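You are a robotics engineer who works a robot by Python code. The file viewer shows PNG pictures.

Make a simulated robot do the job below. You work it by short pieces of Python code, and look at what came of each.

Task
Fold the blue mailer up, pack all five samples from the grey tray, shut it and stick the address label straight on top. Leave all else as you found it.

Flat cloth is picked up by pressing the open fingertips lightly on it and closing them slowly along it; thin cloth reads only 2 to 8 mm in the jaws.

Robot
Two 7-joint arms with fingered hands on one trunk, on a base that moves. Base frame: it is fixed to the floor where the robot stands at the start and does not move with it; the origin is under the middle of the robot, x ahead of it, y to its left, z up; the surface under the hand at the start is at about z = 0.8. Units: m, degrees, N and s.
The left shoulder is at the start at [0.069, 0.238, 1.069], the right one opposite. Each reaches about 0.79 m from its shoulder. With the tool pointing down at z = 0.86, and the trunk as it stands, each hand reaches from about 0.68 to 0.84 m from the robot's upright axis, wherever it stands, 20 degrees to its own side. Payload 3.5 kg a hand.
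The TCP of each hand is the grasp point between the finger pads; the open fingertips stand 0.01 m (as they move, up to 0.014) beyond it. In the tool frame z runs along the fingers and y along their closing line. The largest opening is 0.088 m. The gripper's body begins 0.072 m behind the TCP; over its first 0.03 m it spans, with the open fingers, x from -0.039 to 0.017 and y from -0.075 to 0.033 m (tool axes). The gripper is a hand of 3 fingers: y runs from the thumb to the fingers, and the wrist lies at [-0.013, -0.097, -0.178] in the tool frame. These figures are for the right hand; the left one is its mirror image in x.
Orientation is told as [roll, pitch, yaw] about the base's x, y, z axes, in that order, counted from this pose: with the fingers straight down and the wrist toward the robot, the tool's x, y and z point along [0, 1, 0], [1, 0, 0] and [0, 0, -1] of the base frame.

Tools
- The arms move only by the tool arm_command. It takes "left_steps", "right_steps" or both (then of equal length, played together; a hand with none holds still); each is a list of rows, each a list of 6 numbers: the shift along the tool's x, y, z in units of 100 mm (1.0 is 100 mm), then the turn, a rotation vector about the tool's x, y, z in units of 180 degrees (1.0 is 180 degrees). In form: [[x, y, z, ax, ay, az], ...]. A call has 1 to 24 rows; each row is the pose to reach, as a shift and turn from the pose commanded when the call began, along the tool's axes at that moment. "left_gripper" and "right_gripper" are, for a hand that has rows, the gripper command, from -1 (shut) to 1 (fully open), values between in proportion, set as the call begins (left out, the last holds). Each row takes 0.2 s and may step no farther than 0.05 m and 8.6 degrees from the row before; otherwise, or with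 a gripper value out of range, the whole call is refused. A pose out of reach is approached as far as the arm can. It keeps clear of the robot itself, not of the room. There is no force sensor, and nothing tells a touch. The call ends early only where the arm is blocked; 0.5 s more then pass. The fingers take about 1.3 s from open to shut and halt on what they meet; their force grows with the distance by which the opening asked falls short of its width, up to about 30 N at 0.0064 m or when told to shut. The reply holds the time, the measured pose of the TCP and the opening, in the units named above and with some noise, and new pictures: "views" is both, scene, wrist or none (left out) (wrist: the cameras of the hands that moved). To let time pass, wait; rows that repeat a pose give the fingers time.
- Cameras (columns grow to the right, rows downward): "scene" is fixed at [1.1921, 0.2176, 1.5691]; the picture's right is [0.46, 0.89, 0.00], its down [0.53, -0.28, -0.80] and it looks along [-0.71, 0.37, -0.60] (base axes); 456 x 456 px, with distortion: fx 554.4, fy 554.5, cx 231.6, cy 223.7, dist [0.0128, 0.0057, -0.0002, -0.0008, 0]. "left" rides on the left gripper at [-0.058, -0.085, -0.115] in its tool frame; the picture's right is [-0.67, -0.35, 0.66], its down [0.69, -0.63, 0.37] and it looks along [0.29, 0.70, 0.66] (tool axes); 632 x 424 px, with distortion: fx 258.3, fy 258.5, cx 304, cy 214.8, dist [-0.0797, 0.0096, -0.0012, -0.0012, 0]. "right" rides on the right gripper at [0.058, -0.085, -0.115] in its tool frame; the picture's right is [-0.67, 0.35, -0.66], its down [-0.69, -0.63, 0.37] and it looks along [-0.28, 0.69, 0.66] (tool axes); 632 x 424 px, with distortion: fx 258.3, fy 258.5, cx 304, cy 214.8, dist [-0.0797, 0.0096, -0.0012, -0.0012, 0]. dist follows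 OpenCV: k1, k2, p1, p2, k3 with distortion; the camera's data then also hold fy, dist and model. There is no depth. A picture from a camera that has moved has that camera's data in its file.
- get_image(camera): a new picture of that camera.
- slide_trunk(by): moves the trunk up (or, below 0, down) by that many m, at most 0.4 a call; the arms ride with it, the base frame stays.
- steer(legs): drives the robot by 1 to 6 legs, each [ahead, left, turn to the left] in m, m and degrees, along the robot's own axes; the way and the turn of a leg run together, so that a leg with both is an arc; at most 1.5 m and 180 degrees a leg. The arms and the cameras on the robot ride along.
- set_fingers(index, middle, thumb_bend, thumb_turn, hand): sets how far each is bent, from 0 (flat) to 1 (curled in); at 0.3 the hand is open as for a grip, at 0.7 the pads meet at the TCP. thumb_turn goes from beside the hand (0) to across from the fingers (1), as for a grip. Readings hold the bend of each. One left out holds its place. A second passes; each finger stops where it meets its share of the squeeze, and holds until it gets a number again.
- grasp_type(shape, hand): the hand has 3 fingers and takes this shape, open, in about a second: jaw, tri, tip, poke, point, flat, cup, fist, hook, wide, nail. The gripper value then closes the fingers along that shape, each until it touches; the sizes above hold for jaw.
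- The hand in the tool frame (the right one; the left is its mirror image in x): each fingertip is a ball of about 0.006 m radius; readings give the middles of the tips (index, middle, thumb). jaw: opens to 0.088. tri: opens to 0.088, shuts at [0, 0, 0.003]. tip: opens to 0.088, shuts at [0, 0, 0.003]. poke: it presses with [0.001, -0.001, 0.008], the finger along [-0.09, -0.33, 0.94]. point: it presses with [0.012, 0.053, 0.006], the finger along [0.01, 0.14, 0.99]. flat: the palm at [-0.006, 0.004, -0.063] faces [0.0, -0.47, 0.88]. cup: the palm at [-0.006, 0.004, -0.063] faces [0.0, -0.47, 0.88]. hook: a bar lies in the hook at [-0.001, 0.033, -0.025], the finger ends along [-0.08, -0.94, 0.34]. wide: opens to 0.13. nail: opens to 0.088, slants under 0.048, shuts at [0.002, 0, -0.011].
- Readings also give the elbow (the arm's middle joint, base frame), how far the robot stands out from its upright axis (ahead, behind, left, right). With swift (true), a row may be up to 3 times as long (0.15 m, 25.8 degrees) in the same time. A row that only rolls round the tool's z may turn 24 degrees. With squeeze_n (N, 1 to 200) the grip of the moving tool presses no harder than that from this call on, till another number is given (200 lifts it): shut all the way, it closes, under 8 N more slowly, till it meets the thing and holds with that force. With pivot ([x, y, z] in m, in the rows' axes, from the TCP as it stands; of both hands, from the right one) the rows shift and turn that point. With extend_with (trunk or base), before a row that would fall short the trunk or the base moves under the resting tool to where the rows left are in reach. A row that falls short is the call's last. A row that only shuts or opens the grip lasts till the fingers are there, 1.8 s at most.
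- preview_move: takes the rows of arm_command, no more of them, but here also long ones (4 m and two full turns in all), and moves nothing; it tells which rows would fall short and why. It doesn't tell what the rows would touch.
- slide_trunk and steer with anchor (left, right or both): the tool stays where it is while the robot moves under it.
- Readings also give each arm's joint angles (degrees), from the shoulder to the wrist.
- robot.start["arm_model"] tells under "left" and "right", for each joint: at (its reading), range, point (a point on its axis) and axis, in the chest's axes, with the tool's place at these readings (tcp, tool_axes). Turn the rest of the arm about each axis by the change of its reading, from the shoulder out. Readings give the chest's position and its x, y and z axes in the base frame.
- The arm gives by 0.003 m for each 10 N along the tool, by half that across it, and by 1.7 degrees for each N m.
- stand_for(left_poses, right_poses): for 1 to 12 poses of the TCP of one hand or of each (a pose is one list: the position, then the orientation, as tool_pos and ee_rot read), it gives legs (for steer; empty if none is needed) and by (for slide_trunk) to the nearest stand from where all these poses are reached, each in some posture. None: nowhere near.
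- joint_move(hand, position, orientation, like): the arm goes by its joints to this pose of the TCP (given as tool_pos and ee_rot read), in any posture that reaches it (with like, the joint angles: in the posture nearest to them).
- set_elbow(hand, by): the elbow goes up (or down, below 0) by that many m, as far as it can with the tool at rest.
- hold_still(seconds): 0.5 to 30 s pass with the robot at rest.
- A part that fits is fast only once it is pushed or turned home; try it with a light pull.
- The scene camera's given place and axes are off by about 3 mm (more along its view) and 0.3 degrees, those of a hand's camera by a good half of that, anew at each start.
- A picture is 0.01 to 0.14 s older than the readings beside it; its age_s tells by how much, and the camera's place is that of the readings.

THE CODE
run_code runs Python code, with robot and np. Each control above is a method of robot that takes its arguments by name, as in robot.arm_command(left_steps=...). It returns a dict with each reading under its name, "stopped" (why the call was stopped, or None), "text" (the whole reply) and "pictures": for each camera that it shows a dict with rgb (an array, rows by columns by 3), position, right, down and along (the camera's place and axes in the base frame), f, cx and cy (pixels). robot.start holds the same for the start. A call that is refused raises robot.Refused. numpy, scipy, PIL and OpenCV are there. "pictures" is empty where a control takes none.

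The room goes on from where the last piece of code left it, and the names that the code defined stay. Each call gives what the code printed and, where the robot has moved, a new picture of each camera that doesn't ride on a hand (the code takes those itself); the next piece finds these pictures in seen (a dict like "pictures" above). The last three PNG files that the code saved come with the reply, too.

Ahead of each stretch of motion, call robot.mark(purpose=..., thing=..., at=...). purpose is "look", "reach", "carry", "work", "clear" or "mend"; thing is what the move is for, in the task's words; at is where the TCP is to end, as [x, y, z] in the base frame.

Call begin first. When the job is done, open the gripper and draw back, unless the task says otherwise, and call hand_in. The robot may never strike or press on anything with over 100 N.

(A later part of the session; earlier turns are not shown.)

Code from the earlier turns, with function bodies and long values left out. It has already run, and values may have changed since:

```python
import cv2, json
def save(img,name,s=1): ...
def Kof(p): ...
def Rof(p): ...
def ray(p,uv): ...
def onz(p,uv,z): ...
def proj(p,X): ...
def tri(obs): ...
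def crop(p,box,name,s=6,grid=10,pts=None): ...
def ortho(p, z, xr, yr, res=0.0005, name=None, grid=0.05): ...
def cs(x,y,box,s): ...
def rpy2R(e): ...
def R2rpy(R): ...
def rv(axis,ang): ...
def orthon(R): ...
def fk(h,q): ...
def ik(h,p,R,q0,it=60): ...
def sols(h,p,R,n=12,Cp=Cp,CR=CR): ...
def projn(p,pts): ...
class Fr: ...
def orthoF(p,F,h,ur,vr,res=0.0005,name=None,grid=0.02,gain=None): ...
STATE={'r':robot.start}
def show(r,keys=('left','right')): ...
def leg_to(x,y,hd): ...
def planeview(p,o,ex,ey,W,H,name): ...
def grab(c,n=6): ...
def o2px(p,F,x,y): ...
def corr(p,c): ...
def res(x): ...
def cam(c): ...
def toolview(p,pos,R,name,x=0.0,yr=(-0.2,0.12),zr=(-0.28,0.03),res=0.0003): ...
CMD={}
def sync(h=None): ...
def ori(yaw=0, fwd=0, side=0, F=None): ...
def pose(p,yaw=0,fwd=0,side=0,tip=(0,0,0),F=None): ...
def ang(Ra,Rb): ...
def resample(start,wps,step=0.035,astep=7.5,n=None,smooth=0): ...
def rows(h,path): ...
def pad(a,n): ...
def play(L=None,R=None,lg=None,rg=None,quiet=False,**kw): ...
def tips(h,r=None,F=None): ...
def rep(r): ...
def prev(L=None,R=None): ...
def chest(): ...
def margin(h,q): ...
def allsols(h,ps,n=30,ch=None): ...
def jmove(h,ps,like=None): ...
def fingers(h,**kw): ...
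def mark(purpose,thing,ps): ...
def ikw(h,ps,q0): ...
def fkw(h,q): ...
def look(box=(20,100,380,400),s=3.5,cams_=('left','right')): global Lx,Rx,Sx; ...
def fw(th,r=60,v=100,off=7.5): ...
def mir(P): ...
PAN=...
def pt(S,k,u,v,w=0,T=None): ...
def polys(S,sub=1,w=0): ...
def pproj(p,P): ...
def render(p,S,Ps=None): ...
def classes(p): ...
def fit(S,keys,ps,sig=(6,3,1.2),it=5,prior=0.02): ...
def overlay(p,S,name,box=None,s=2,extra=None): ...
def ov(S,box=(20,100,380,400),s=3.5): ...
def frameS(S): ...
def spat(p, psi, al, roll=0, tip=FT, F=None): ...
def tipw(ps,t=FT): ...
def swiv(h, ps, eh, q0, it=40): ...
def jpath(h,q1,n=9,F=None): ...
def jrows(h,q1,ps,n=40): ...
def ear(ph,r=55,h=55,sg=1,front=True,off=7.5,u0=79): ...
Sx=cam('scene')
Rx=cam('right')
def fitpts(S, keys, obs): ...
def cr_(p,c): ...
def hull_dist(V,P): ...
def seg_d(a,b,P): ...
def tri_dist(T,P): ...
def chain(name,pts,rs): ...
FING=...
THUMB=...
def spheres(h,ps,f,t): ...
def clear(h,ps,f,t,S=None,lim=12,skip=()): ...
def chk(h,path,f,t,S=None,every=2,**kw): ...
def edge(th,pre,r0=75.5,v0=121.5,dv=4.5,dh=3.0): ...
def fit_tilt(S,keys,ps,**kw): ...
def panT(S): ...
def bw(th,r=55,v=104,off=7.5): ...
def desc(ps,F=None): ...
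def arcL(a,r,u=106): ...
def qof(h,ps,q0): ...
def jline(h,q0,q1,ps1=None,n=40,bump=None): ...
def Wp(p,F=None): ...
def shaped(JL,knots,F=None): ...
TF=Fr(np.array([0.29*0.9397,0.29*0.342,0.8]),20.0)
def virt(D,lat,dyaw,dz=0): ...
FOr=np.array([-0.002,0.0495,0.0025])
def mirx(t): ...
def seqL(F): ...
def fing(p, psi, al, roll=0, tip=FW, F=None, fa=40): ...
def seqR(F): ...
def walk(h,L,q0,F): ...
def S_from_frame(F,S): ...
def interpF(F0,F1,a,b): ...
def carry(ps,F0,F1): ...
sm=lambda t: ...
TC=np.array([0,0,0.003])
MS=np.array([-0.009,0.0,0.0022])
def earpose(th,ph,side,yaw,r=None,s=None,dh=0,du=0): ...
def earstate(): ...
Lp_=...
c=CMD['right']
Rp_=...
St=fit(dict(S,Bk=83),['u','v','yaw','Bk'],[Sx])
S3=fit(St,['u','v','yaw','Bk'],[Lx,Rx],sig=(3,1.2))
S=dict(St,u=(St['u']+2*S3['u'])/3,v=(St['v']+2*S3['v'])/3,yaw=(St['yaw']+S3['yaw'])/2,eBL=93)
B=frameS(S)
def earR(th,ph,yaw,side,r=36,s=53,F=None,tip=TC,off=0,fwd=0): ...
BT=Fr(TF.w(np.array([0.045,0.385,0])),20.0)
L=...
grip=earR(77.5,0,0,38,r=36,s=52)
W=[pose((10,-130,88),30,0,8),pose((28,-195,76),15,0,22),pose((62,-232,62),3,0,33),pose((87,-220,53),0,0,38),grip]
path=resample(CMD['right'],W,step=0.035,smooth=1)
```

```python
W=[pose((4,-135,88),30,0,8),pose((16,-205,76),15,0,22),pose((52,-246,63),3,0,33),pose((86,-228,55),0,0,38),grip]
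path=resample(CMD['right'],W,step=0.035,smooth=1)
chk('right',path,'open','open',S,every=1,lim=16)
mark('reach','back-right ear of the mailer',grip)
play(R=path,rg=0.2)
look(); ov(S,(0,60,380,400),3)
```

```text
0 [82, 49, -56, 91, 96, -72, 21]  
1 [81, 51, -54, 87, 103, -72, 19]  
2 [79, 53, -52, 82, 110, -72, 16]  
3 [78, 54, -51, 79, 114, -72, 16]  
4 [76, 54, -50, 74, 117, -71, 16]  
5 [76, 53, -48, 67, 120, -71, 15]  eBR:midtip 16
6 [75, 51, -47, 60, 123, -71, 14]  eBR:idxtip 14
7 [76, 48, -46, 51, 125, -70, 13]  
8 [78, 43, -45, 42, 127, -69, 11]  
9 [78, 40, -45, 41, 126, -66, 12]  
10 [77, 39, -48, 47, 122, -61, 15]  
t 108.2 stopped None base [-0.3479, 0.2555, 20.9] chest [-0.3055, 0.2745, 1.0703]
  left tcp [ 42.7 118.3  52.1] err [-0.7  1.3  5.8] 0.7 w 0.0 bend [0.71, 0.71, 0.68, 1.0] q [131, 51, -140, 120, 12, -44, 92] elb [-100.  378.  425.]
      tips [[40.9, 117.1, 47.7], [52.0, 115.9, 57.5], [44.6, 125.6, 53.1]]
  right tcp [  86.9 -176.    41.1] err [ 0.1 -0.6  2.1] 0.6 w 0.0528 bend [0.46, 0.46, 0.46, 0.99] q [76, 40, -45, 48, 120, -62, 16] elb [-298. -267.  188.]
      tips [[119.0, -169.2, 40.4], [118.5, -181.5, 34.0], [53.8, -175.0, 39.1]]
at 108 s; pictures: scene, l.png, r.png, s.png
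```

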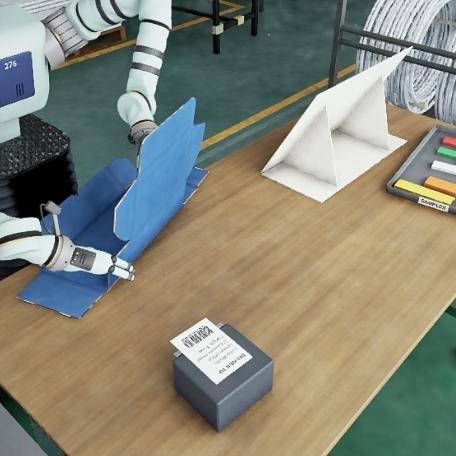

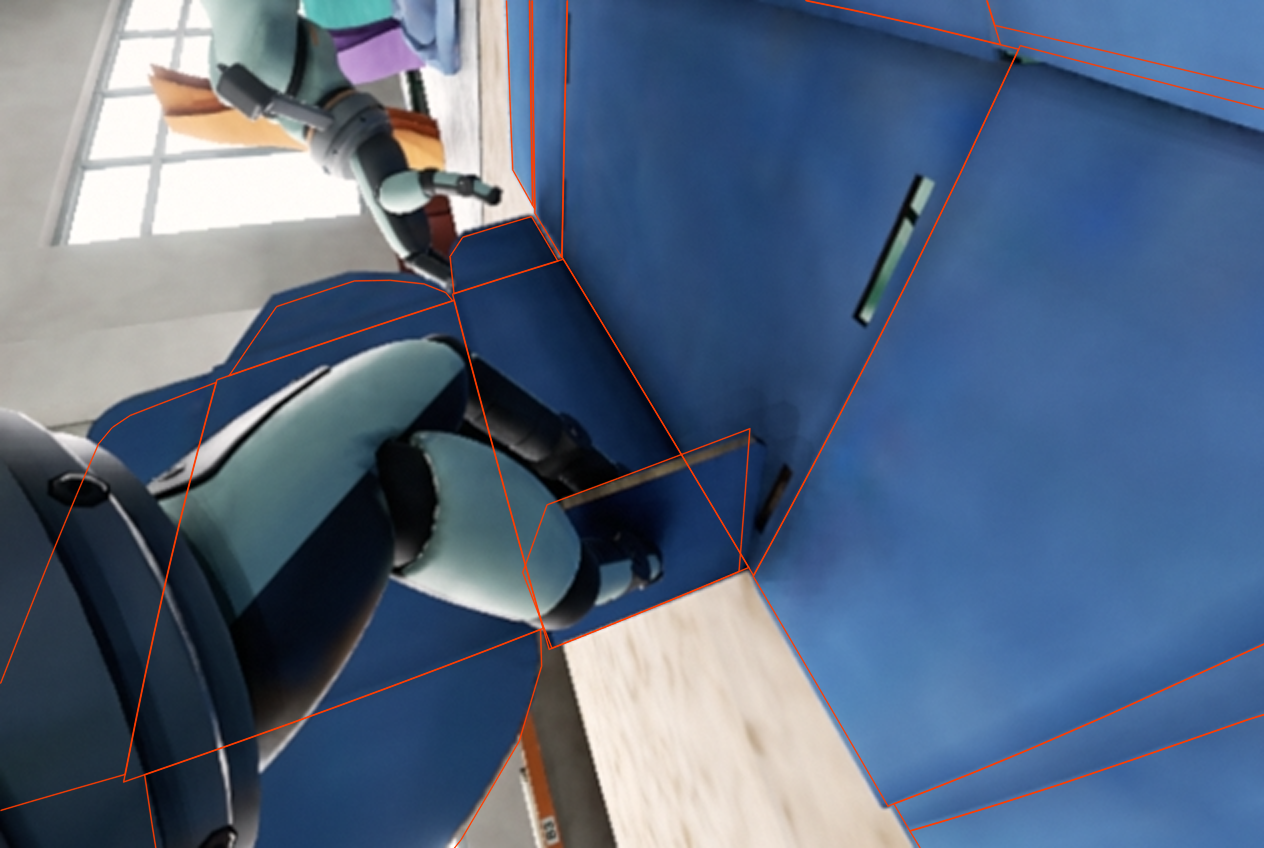

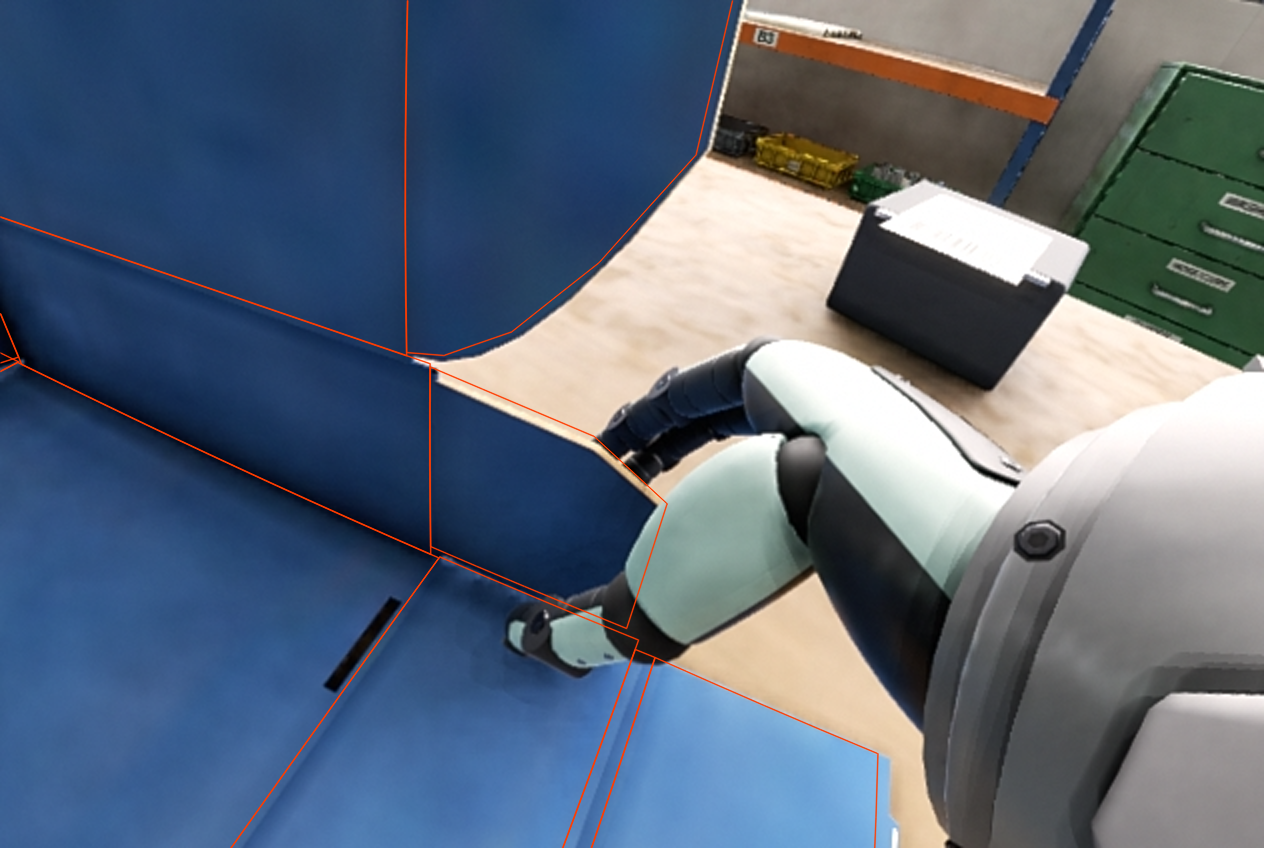

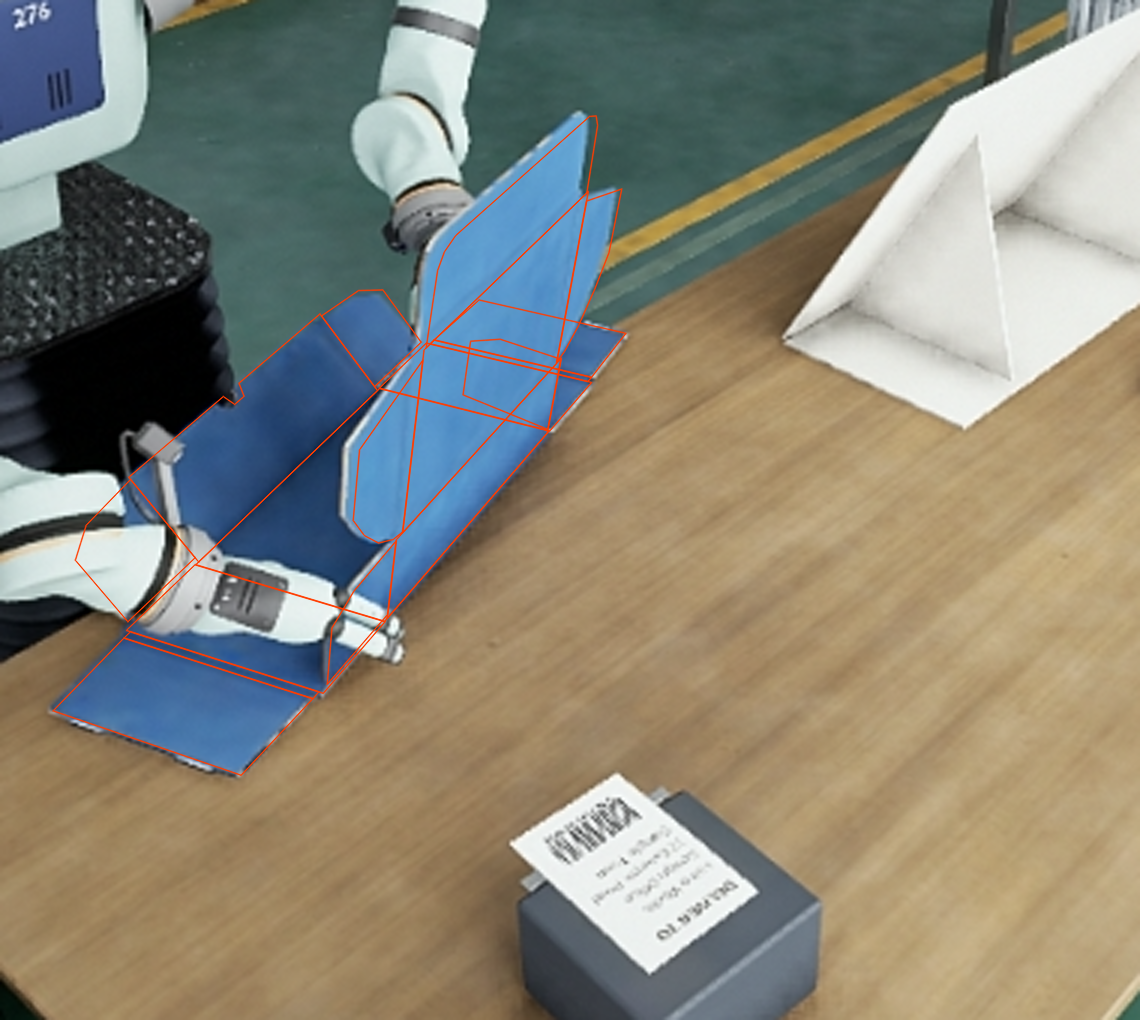

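```python
g2=earR(79,0,0,38,r=35,s=52)
play(R=[g2],rg=-1,squeeze_n=200,quiet=True)
print(STATE['r']['right_grip_width'])
N=9; ts=np.linspace(0,1,N+1)[1:]
Fs=[interpF(B,BT,0.4*t+0.6*sm(t),0.4*t+0.6*sm(t)) for t in ts]
Lp_=[carry(CMD['left'],B,F) for F in Fs]; Rp_=[carry(CMD['right'],B,F) for F in Fs]
chk('left',Lp_[-1:],'shut','shut',None,lim=40)
prev(L=Lp_,R=Rp_)
```

```text
0.0184
0 [118, 59, -127, 103, -23, -10, 84]  table:idxtip 35,thtip 38
every row is in reach
left fingertips at the last pose, as now bent (base frame): [[0.184, 0.599, 0.842], [0.193, 0.602, 0.852], [0.183, 0.608, 0.846]]
right fingertips at the last pose, as now bent (base frame): [[0.329, 0.351, 0.839], [0.335, 0.341, 0.831], [0.308, 0.339, 0.838]]
at 110 s; pictures: scene
```

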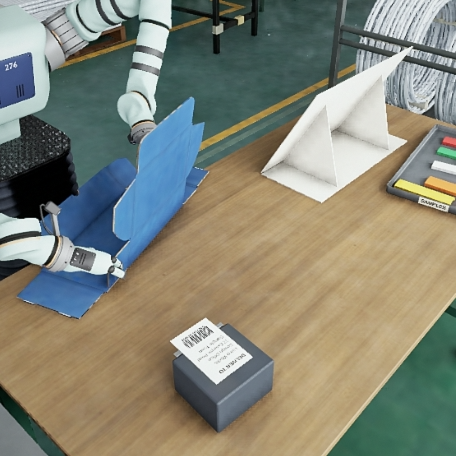

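```python
mark('carry','blue mailer',Rp_[-1])
play(L=Lp_,R=Rp_)
S=S_from_frame(BT,dict(S,Bk=79)); B=frameS(S)
look()
St=fit(S,['u','v','yaw','Bk'],[Sx]); print(TF.l(frameS(St).o)*1000,frameS(St).yaw); ov(St,(0,60,380,400),3)
```

```text
t 113.0 stopped None base [-0.3479, 0.2555, 20.9] chest [-0.3076, 0.2736, 1.0706]
  left tcp [ 84.2 100.9  51.7] err [-2.8 -0.4  5.4] 0.6 w 0.0 bend [0.71, 0.71, 0.68, 1.0] q [117, 61, -124, 104, -13, -10, 72] elb [-87. 431. 372.]
      tips [[82.5, 99.0, 46.2], [92.2, 95.4, 57.1], [87.7, 107.1, 50.4]]
  right tcp [  28.8 -187.2   39.7] err [0.5 1.1 1.5] 0.5 w 0.0 bend [0.7, 0.72, 0.67, 1.0] q [69, 61, -58, 87, 87, -38, 64] elb [-381. -339.  205.]
      tips [[32.7, -182.0, 40.3], [27.5, -193.5, 32.2], [22.0, -182.6, 39.0]]
{'u': -113.4, 'v': 21.4, 'yaw': -23.3, 'F': 54.0, 'h': 0.0, 'rx': 0.0, 'ry': 0.0, 'Bk': 77.5, 'eFL': 0.0, 'eFR': 0.0, 'eBL': 93.0, 'lid': 0.0} 21
[ 38.92526199 384.79623681   0.        ] 19.743091206380914
at 113 s; pictures: scene, l.png, r.png, s.png
```

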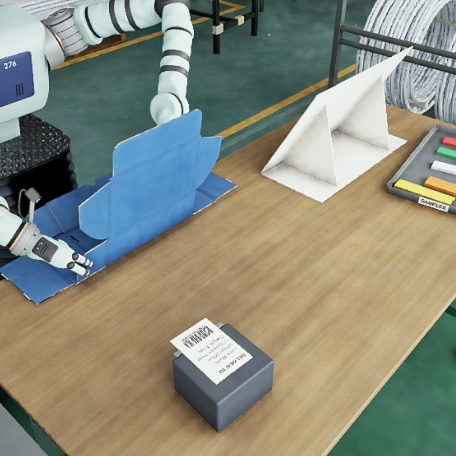

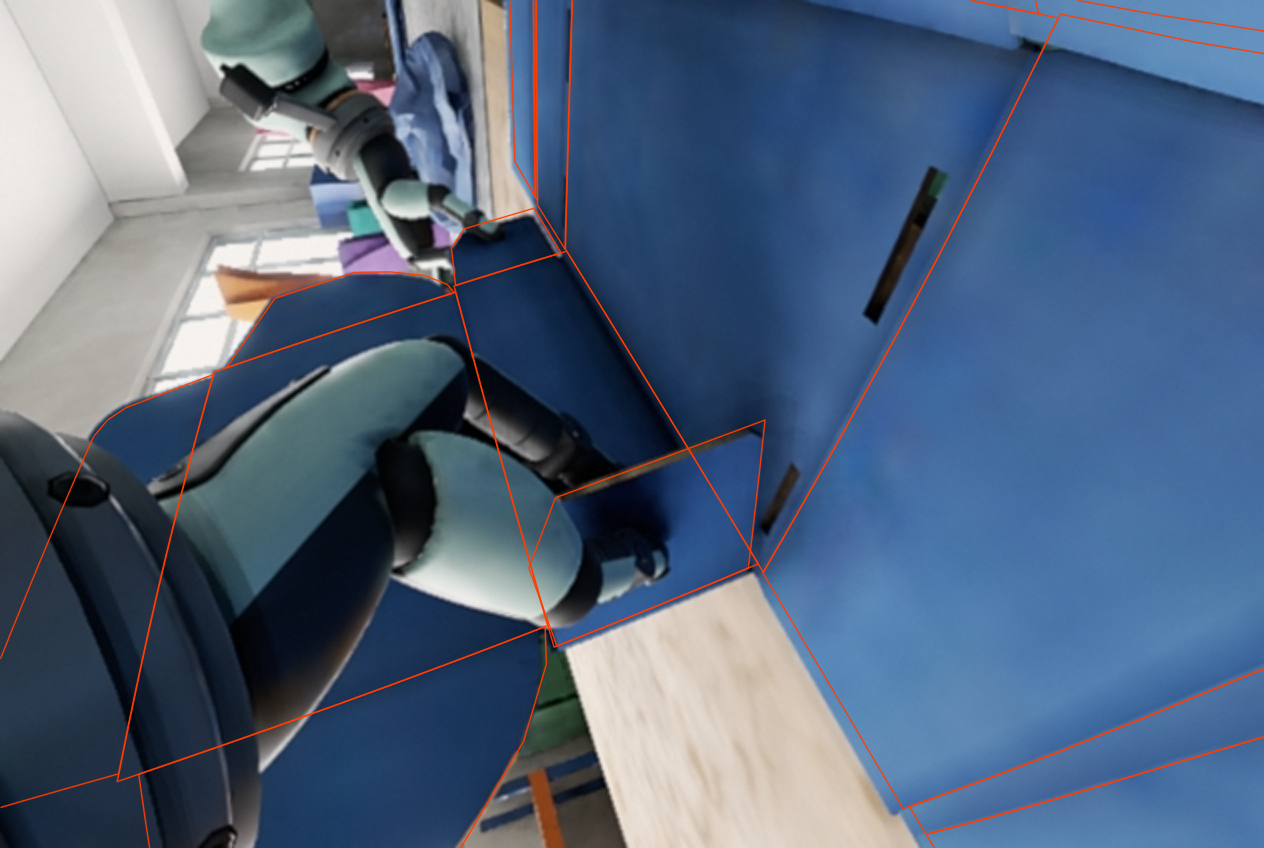

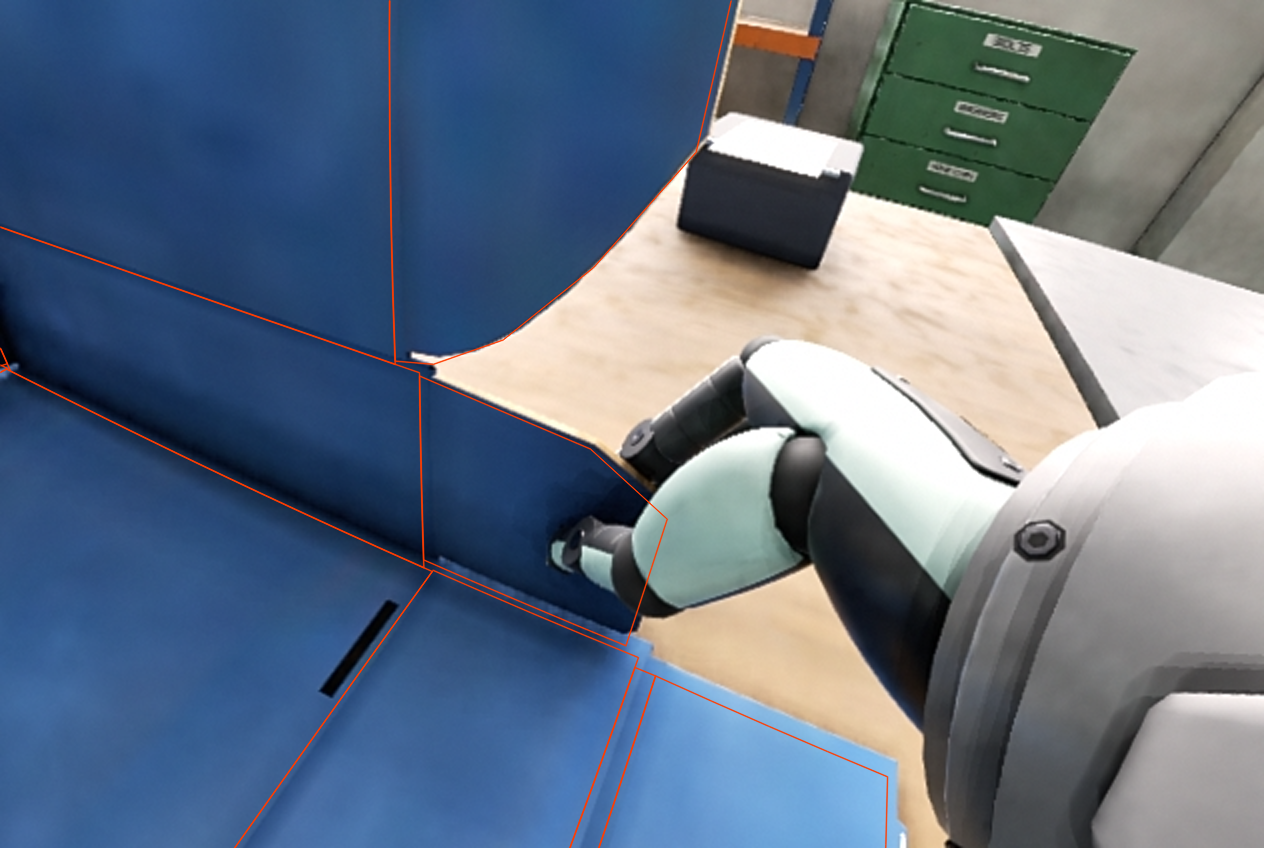

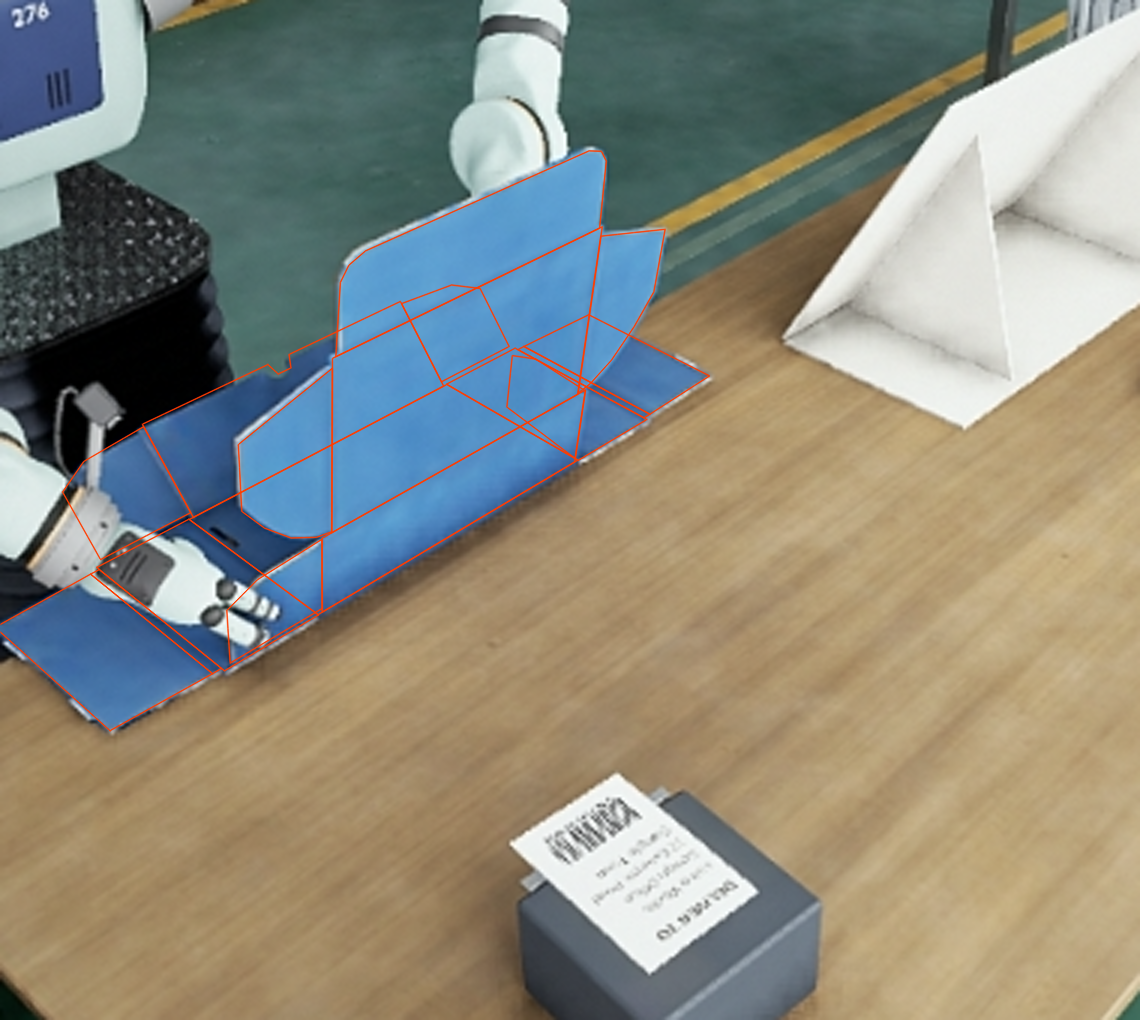

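```python
def hshift(St,dn=4.5,dt=-1.5,dy=0):
    F=frameS(St); return S_from_frame(Fr(F.o+TF.R@np.array([dn,dt,0])/1000,F.yaw+dy),St)
S=hshift(St); S['Bk']=78.5; B=frameS(S); rep(STATE['r']); earstate()
overlay(Lx,S,'l.png'); overlay(Rx,S,'r.png')
print(desc(CMD['left']),desc(CMD['right']))
```

```text
t 113.0 stopped None base [-0.3479, 0.2555, 20.9] chest [-0.3076, 0.2736, 1.0706]
  left tcp [ 41.8 117.6  51.7] err [-2.5 -1.4  5.4] 0.6 w 0.0 bend [0.71, 0.71, 0.68, 1.0] q [117, 61, -124, 104, -13, -10, 72] elb [-232.  370.  372.]
      tips [[40.9, 115.2, 46.2], [51.2, 115.2, 57.1], [43.0, 124.6, 50.4]]
  right tcp [  88.1 -172.1   39.7] err [0.1 1.2 1.5] 0.5 w 0.0 bend [0.7, 0.72, 0.67, 1.0] q [69, 61, -58, 87, 87, -38, 64] elb [-245. -455.  205.]
      tips [[90.0, -165.9, 40.3], [89.0, -178.5, 32.2], [80.1, -170.1, 39.0]]
tips [ 44.5 119.9  51.1] cmd [ 46.4 119.1  44. ] r,s,phi [41.7 43.7 92.1]
([44.0, 119.0, 46.0], [[0.74, 0.06, 0.67], [0.08, -1.0, 0.0], [0.67, 0.05, -0.74]]) ([88.0, -173.0, 38.0], [[-0.0, 0.79, 0.62], [1.0, 0.0, 0.0], [-0.0, 0.62, -0.79]])
at 113 s; pictures: l.png, r.png
```

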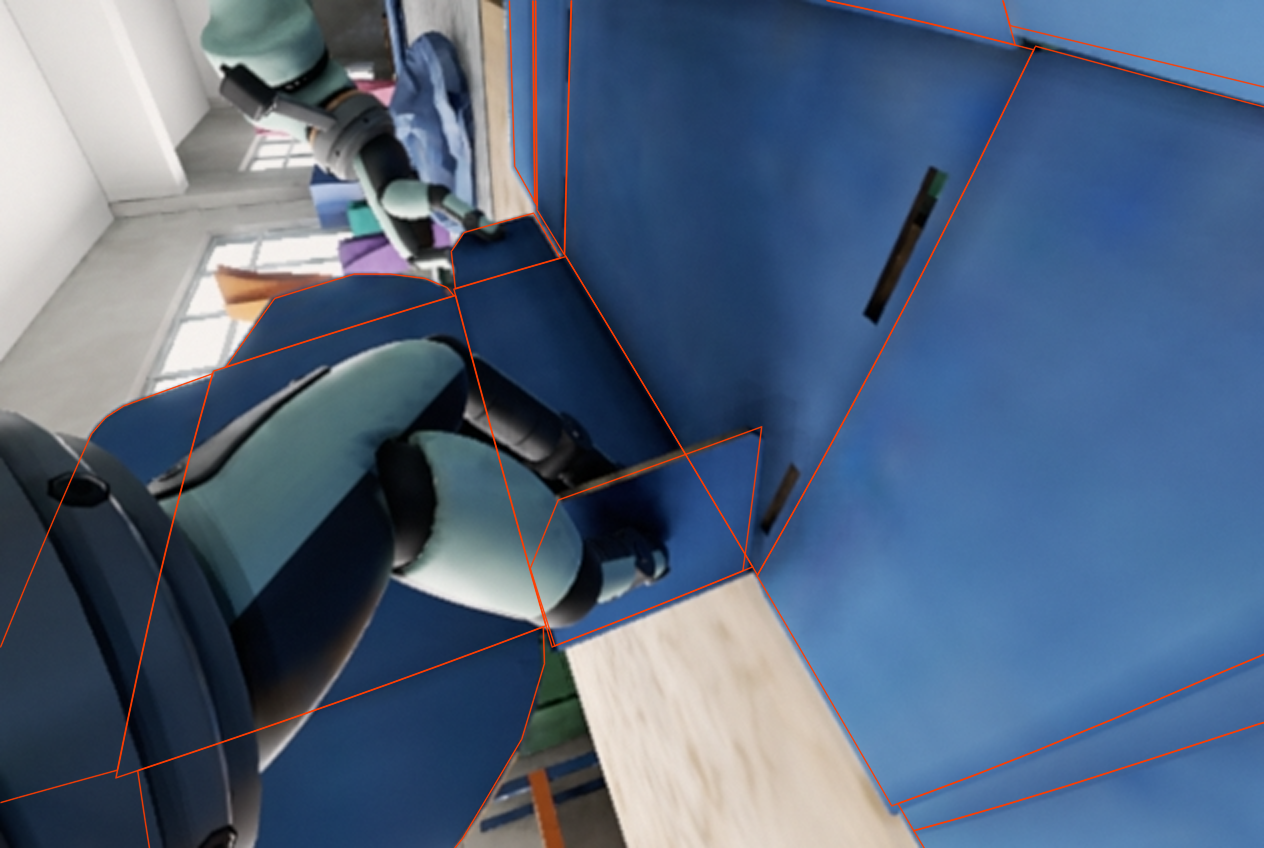

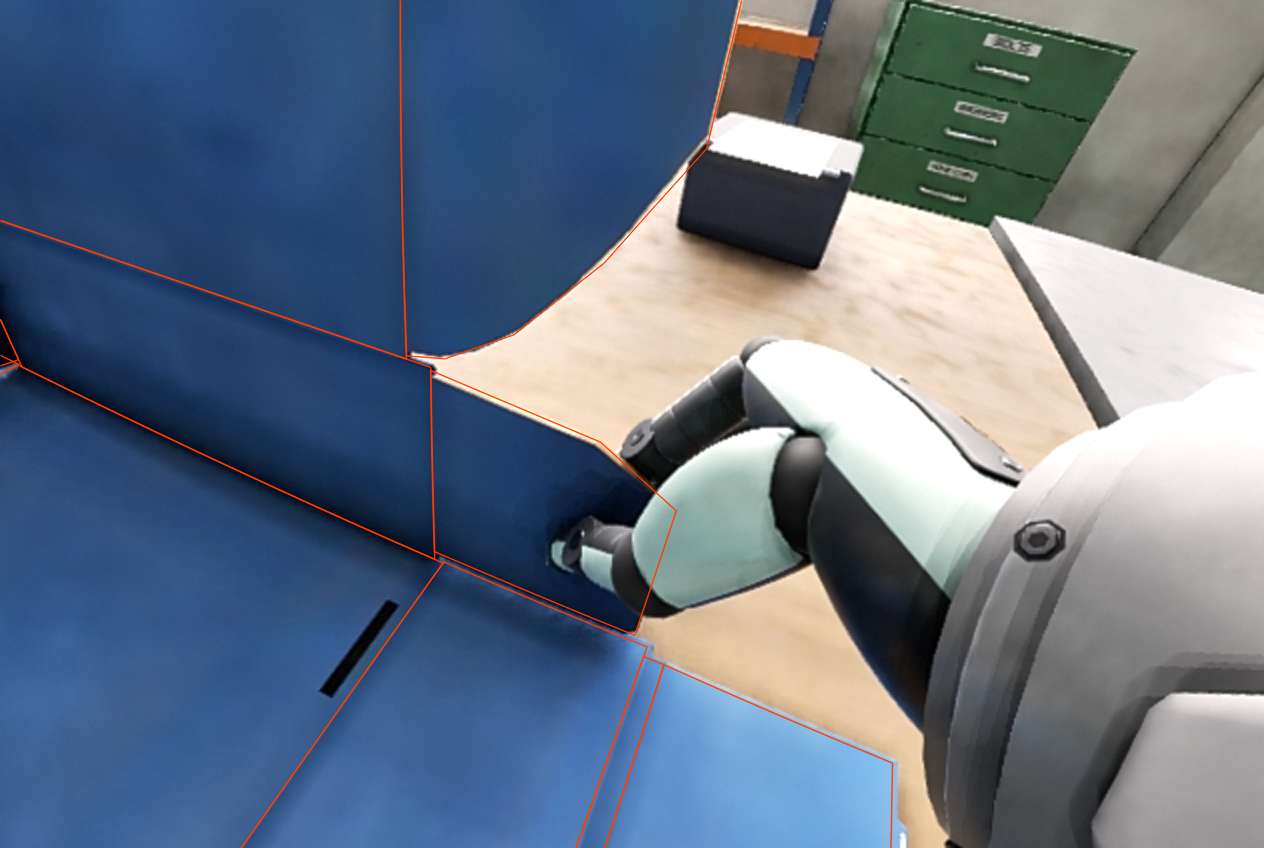

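```python
r0,s0=41.7,43.7
LL=[earpose(t,ph,sd,yw,dh=dh,du=du) for t,ph,sd,yw,dh,du in [(80,97,42,-81,-7,1.5),(82,104,41,-75,-7,1),(84,111,39,-69,-7.5,1),(87,117,37,-63,-8,0.5),(90,121,36,-59,-9.5,0),(92,122,35,-58,-11,0)]]
RR=[earR(t,ph,yw,38,r=35,s=50.5) for t,ph,yw in [(80,0,0),(82,0,-1),(84,0,-3),(87,1,-6),(89,2,-11),(91,4,-18)]]
RR+=[earR(92,ph,yw,38,r=35,s=50.5) for ph,yw in [(8,-25),(14,-32),(22,-37),(32,-40),(44,-41),(56,-41)]]
LL+=[LL[-1]]*6
chk('left',LL[-1:],'shut','shut',dict(S,Bk=92,eBL=122),lim=25,skip=('eBL',))
chk('right',RR[-1:],'shut','shut',dict(S,Bk=92,eBL=122,eBR=56),lim=25)
prev(L=LL,R=RR)
```

```text
0 [121, 48, -127, 105, 34, -36, 73]  table:idxtip 22,thtip 25 | base:idxtip 19,thtip 22 | F:cam 20 | Bk:mid 18,midtip 20 | lid:mid 22 | eFL:cam 22
0 [50, 40, -35, 112, 44, -100, 140]  table:midtip 23 | eBR:mid 6,midtip 0,idx 8,idxtip -3,th 0,thtip -1 | sR:mid 24,midtip 20
every row is in reach
left fingertips at the last pose, as now bent (base frame): [[0.186, 0.576, 0.829], [0.194, 0.585, 0.838], [0.181, 0.584, 0.833]]
right fingertips at the last pose, as now bent (base frame): [[0.27, 0.35, 0.839], [0.265, 0.338, 0.831], [0.26, 0.35, 0.837]]
at 113 s; pictures: scene
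```

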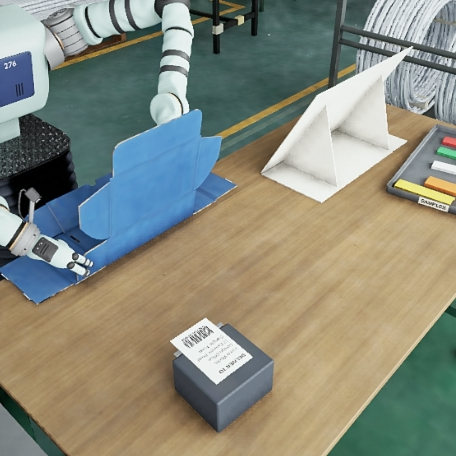

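```python
mark('work','back-right ear of the mailer',RR[-1])
play(L=LL,R=RR,lg=-1,rg=-1,squeeze_n=200)
look()
St=fit(dict(hshift(S,-4.5,1.5),Bk=90,eBL=122,eBR=55),['u','v','yaw','Bk'],[Sx]); print(TF.l(frameS(St).o)*1000,frameS(St).yaw); overlay(Sx,St,'s.png',(0,60,300,340),3.5)
S=hshift(St); B=frameS(S); overlay(Lx,S,'l.png'); overlay(Rx,S,'r.png'); rep(STATE['r']); earstate()
```

```text
t 115.9 stopped None base [-0.3479, 0.2555, 20.9] chest [-0.3058, 0.2729, 1.0654]
  left tcp [38.9 96.1 41.9] err [-0.1 -1.3  8.6] 0.7 w 0.0 bend [0.71, 0.72, 0.69, 1.0] q [127, 47, -132, 107, 31, -36, 80] elb [-208.  293.  403.]
      tips [[38.3, 93.3, 36.8], [45.6, 96.8, 44.1], [37.1, 103.5, 41.2]]
  right tcp [  35.9 -154.    39.1] err [ 1.1 -2.8  1.7] 0.8 w 0.0 bend [0.7, 0.72, 0.67, 1.0] q [62, 53, -53, 114, 49, -95, 155] elb [-243. -434.  154.]
      tips [[39.9, -149.9, 38.8], [31.2, -158.1, 32.4], [30.3, -147.2, 37.9]]
{'u': -114.7, 'v': 21.0, 'yaw': -23.6, 'F': 54.0, 'h': 0.0, 'rx': 0.0, 'ry': 0.0, 'Bk': 90.5, 'eFL': 0.0, 'eFR': 0.0, 'eBL': 122.0, 'lid': 0.0, 'eBR': 55.0} 18
[ 37.86650627 383.89208713   0.        ] 19.434537528749555
t 115.9 stopped None base [-0.3479, 0.2555, 20.9] chest [-0.3058, 0.2729, 1.0654]
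  left tcp [39.5 97.2 41.9] err [-0.1 -1.3  8.6] 0.7 w 0.0 bend [0.71, 0.72, 0.69, 1.0] q [127, 47, -132, 107, 31, -36, 80] elb [-209.  293.  403.]
      tips [[38.9, 94.4, 36.8], [46.1, 98.0, 44.1], [37.6, 104.6, 41.2]]
  right tcp [  37.7 -152.9   39.1] err [ 1.2 -2.8  1.7] 0.8 w 0.0 bend [0.7, 0.72, 0.67, 1.0] q [62, 53, -53, 114, 49, -95, 155] elb [-240. -434.  154.]
      tips [[41.7, -148.8, 38.8], [33.1, -157.0, 32.4], [32.1, -146.1, 37.9]]
tips [ 40.1 100.4  40.8] cmd [41.  99.5 30.9] r,s,phi [ 39.7  44.  118.7]
at 116 s; pictures: scene, s.png, l.png, r.png
```

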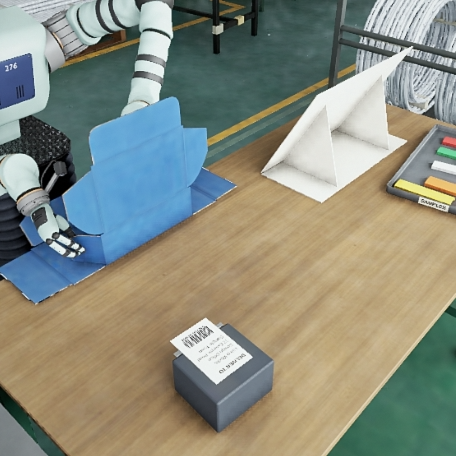

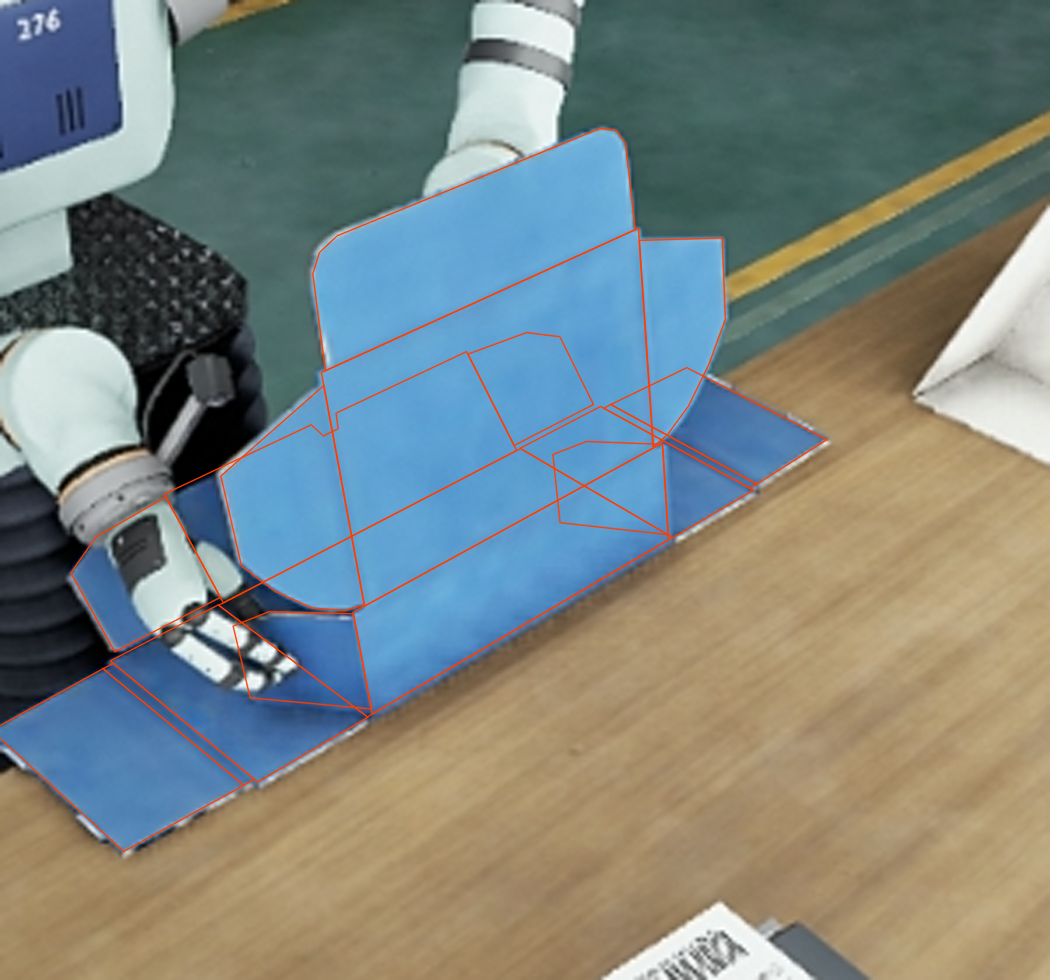

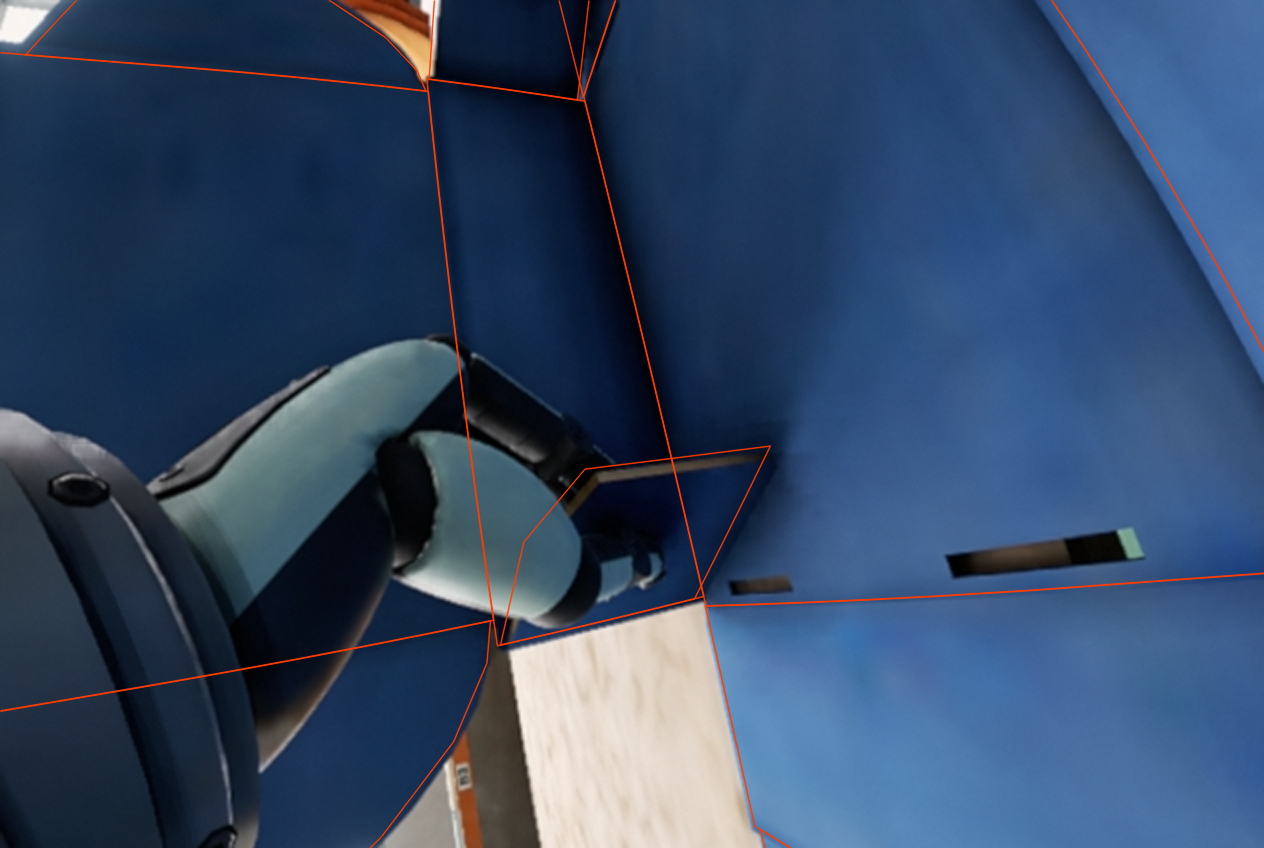

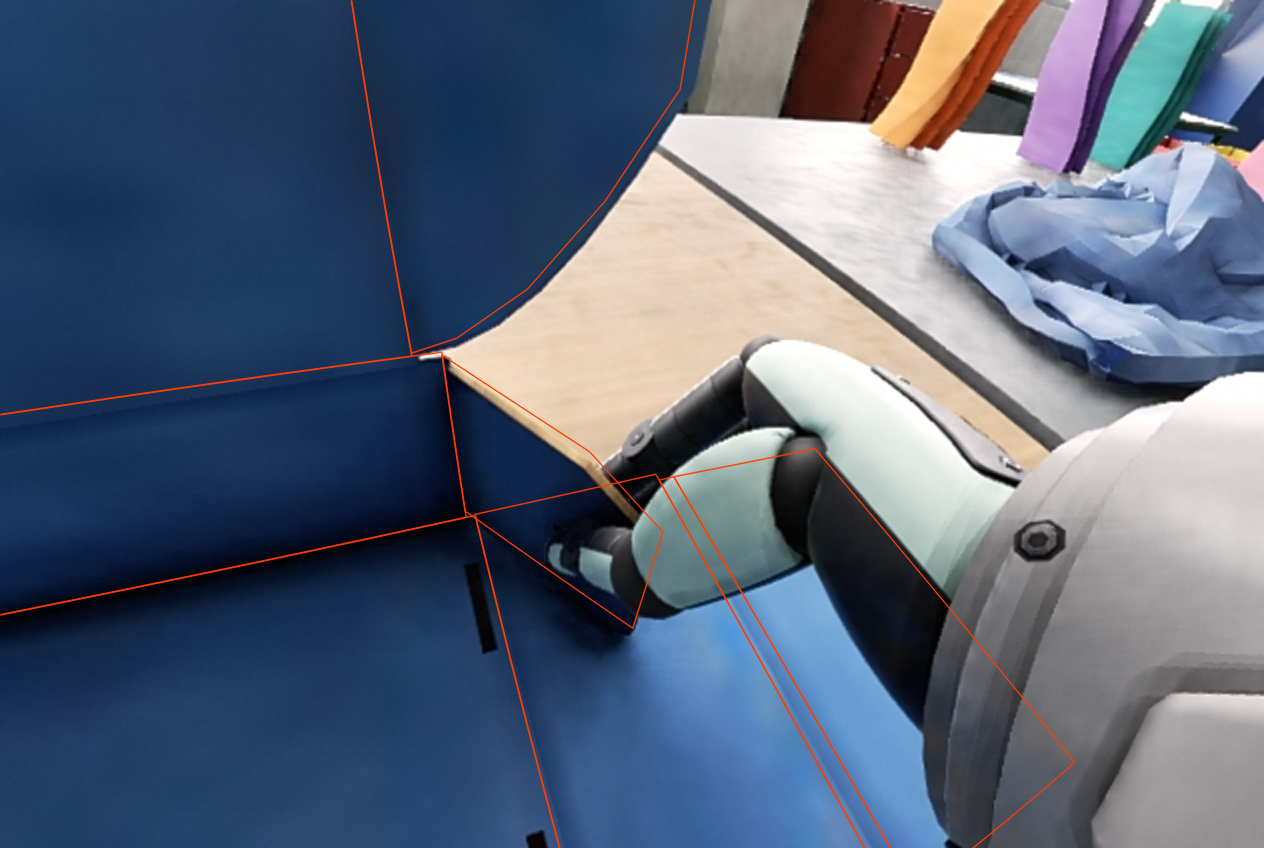

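```python
def sph(h,f,t=None,names=None):
    L=list(FING[f])+(list(THUMB[t]) if t else [])
    m=np.array([1,1,1]) if h=='right' else np.array([-1,1,1])
    return [(n,c*m,r) for n,c,r in L if names is None or n in names]
def panel_dist(S,k,P):
    V=polys(S)[k] if False else None
def gap(S,k,ps,sp):
    # signed least gap (mm) of spheres to the OUTER face of panel k
    poly=np.array(PAN[k][2],float); T=panT(S)
    o=pt(S,k,0,0,T=T); eu=pt(S,k,1000,0,T=T)-o; ev=pt(S,k,0,1000,T=T)-o; n=-np.cross(eu,ev)
    best=1e9
    for nm,c,r in sp:
        w=ps[0]+ps[1]@c-o; a,b,d=w@eu*1000,w@ev*1000,w@n*1000
        e=max(0,-cv2.pointPolygonTest(poly.astype(np.float32).reshape(-1,1,2),(float(a),float(b)),True))
        R_=r*1000
        if e<R_: 
            g=d-1.5-np.sqrt(R_*R_-e*e)
            if g<best: best,who=g,nm
    return (best,who,n) if best<1e8 else (None,None,n)
def touch(S,k,uv,R,tip,sp,extra=0):
    P=pt(S,k,uv[0],uv[1]); ps=(P-R@tip,R)
    g,who,n=gap(S,k,ps,sp)
    return (ps[0]+n*(extra-g)/1000,R),who
print(pt(S,'base',0,0)-B.o, pt(S,'base',0,0,w=1)-pt(S,'base',0,0))
spo=sph('right','open')
RR=[]
for ph,yw in [(62,-40),(70,-38),(80,-36),(91,-34),(103,-32),(116,-30),(129,-28),(141,-26),(152,-24),(161,-22),(167,-21)]:
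    ps,who=touch(dict(S,eBR=ph,Bk=91),'eBR',(79+35,-121.5-55),pose((0,0,0),yw,0,38)[1],FOr,spo); RR.append(ps)
    print(ph,who,np.round(tipw(ps,FOr)),clear('right',ps,'open','open',dict(S,eBR=ph,Bk=91),lim=12))
```

```text
[0.     0.     0.0015] [0.    0.    0.001]
62 idxtip [  34. -156.   36.] eBR:midtip 5,idx 4,idxtip 0
70 idxtip [  30. -150.   36.] eBR:midtip 6,idx 6,idxtip 0
80 idxtip [  26. -142.   36.] eBR:midtip 8,idx 7,idxtip 0
91 idxtip [  23. -133.   36.] eBR:midtip 9,idx 7,idxtip 0
103 idxtip [  22. -121.   36.] eBR:midtip 10,idx 7,idxtip 0
116 idxtip [  23. -109.   36.] eBR:midtip 11,idx 7,idxtip 0
129 idxtip [ 28. -97.  36.] eBR:midtip 10,idx 6,idxtip 0
141 idxtip [ 34. -86.  36.] eBR:midtip 9,idx 5,idxtip 0
152 idxtip [ 43. -78.  36.] eBR:mid 11,midtip 8,idx 3,idxtip 0
161 idxtip [ 50. -73.  36.] eBR:mid 8,midtip 6,idx 2,idxtip 0
167 idxtip [ 56. -70.  36.] eBR:mid 5,midtip 5,idx 1,idxtip 0
at 116 s; pictures: none, as the robot has not moved
```

```python
RR2=[]
for i,ps in enumerate(RR):
    k=np.clip((i+0.7)/6,0,1)
    RR2.append((ps[0]+ps[1][:,1]*0.0435*(1-k),ps[1]))
print([round(np.linalg.norm(a[0]-b[0])*1000) for a,b in zip([CMD['right']]+RR2,RR2)])
mark('work','back-right ear of the mailer',RR2[-1])
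play(R=RR2,rg=1)
look()
St=fit(dict(hshift(S,-4.5,1.5),eBR=165),['u','v','yaw','Bk'],[Sx]); print(TF.l(frameS(St).o)*1000,frameS(St).yaw); overlay(Sx,St,'s.png',(0,60,300,340),3.5)
S=hshift(St); B=frameS(S); overlay(Lx,S,'l.png'); overlay(Rx,S,'r.png'); earstate()
```

```text
[11, 14, 16, 16, 16, 16, 12, 11, 10, 8, 6]
t 118.7 stopped None base [-0.3479, 0.2555, 20.9] chest [-0.3065, 0.2744, 1.0672]
  left tcp [39.3 97.8 41.5] err [-0.2 -0.8  8.2] 0.8 w 0.0 bend [0.71, 0.72, 0.69, 1.0] q [126, 47, -132, 107, 31, -36, 80] elb [-209.  295.  402.]
      tips [[38.4, 94.9, 35.6], [48.0, 100.5, 45.7], [37.3, 104.8, 40.5]]
  right tcp [  9.9 -50.6  39.6] err [-0.1  1.8  0.3] 0.5 w 0.0808 bend [0.37, 0.3, 0.33, 0.97] q [67, 46, -57, 113, 48, -82, 140] elb [-217. -401.  157.]
      tips [[51.6, -59.3, 39.7], [54.0, -72.3, 31.0], [-36.5, -32.6, 38.4]]
{'u': -115.4, 'v': 23.6, 'yaw': -24.4, 'F': 54.0, 'h': 0.0, 'rx': 0.0, 'ry': 0.0, 'Bk': 90.7, 'eFL': 0.0, 'eFR': 0.0, 'eBL': 122.0, 'lid': 0.0, 'eBR': 165.0} 14
[ 36.17093111 386.08876123   0.        ] 18.641539821708307
tips [40.6 99.6 40.6] cmd [41.4 97.9 30.9] r,s,phi [ 39.5  43.8 120. ]
at 120 s; pictures: scene, s.png, l.png, r.png
```

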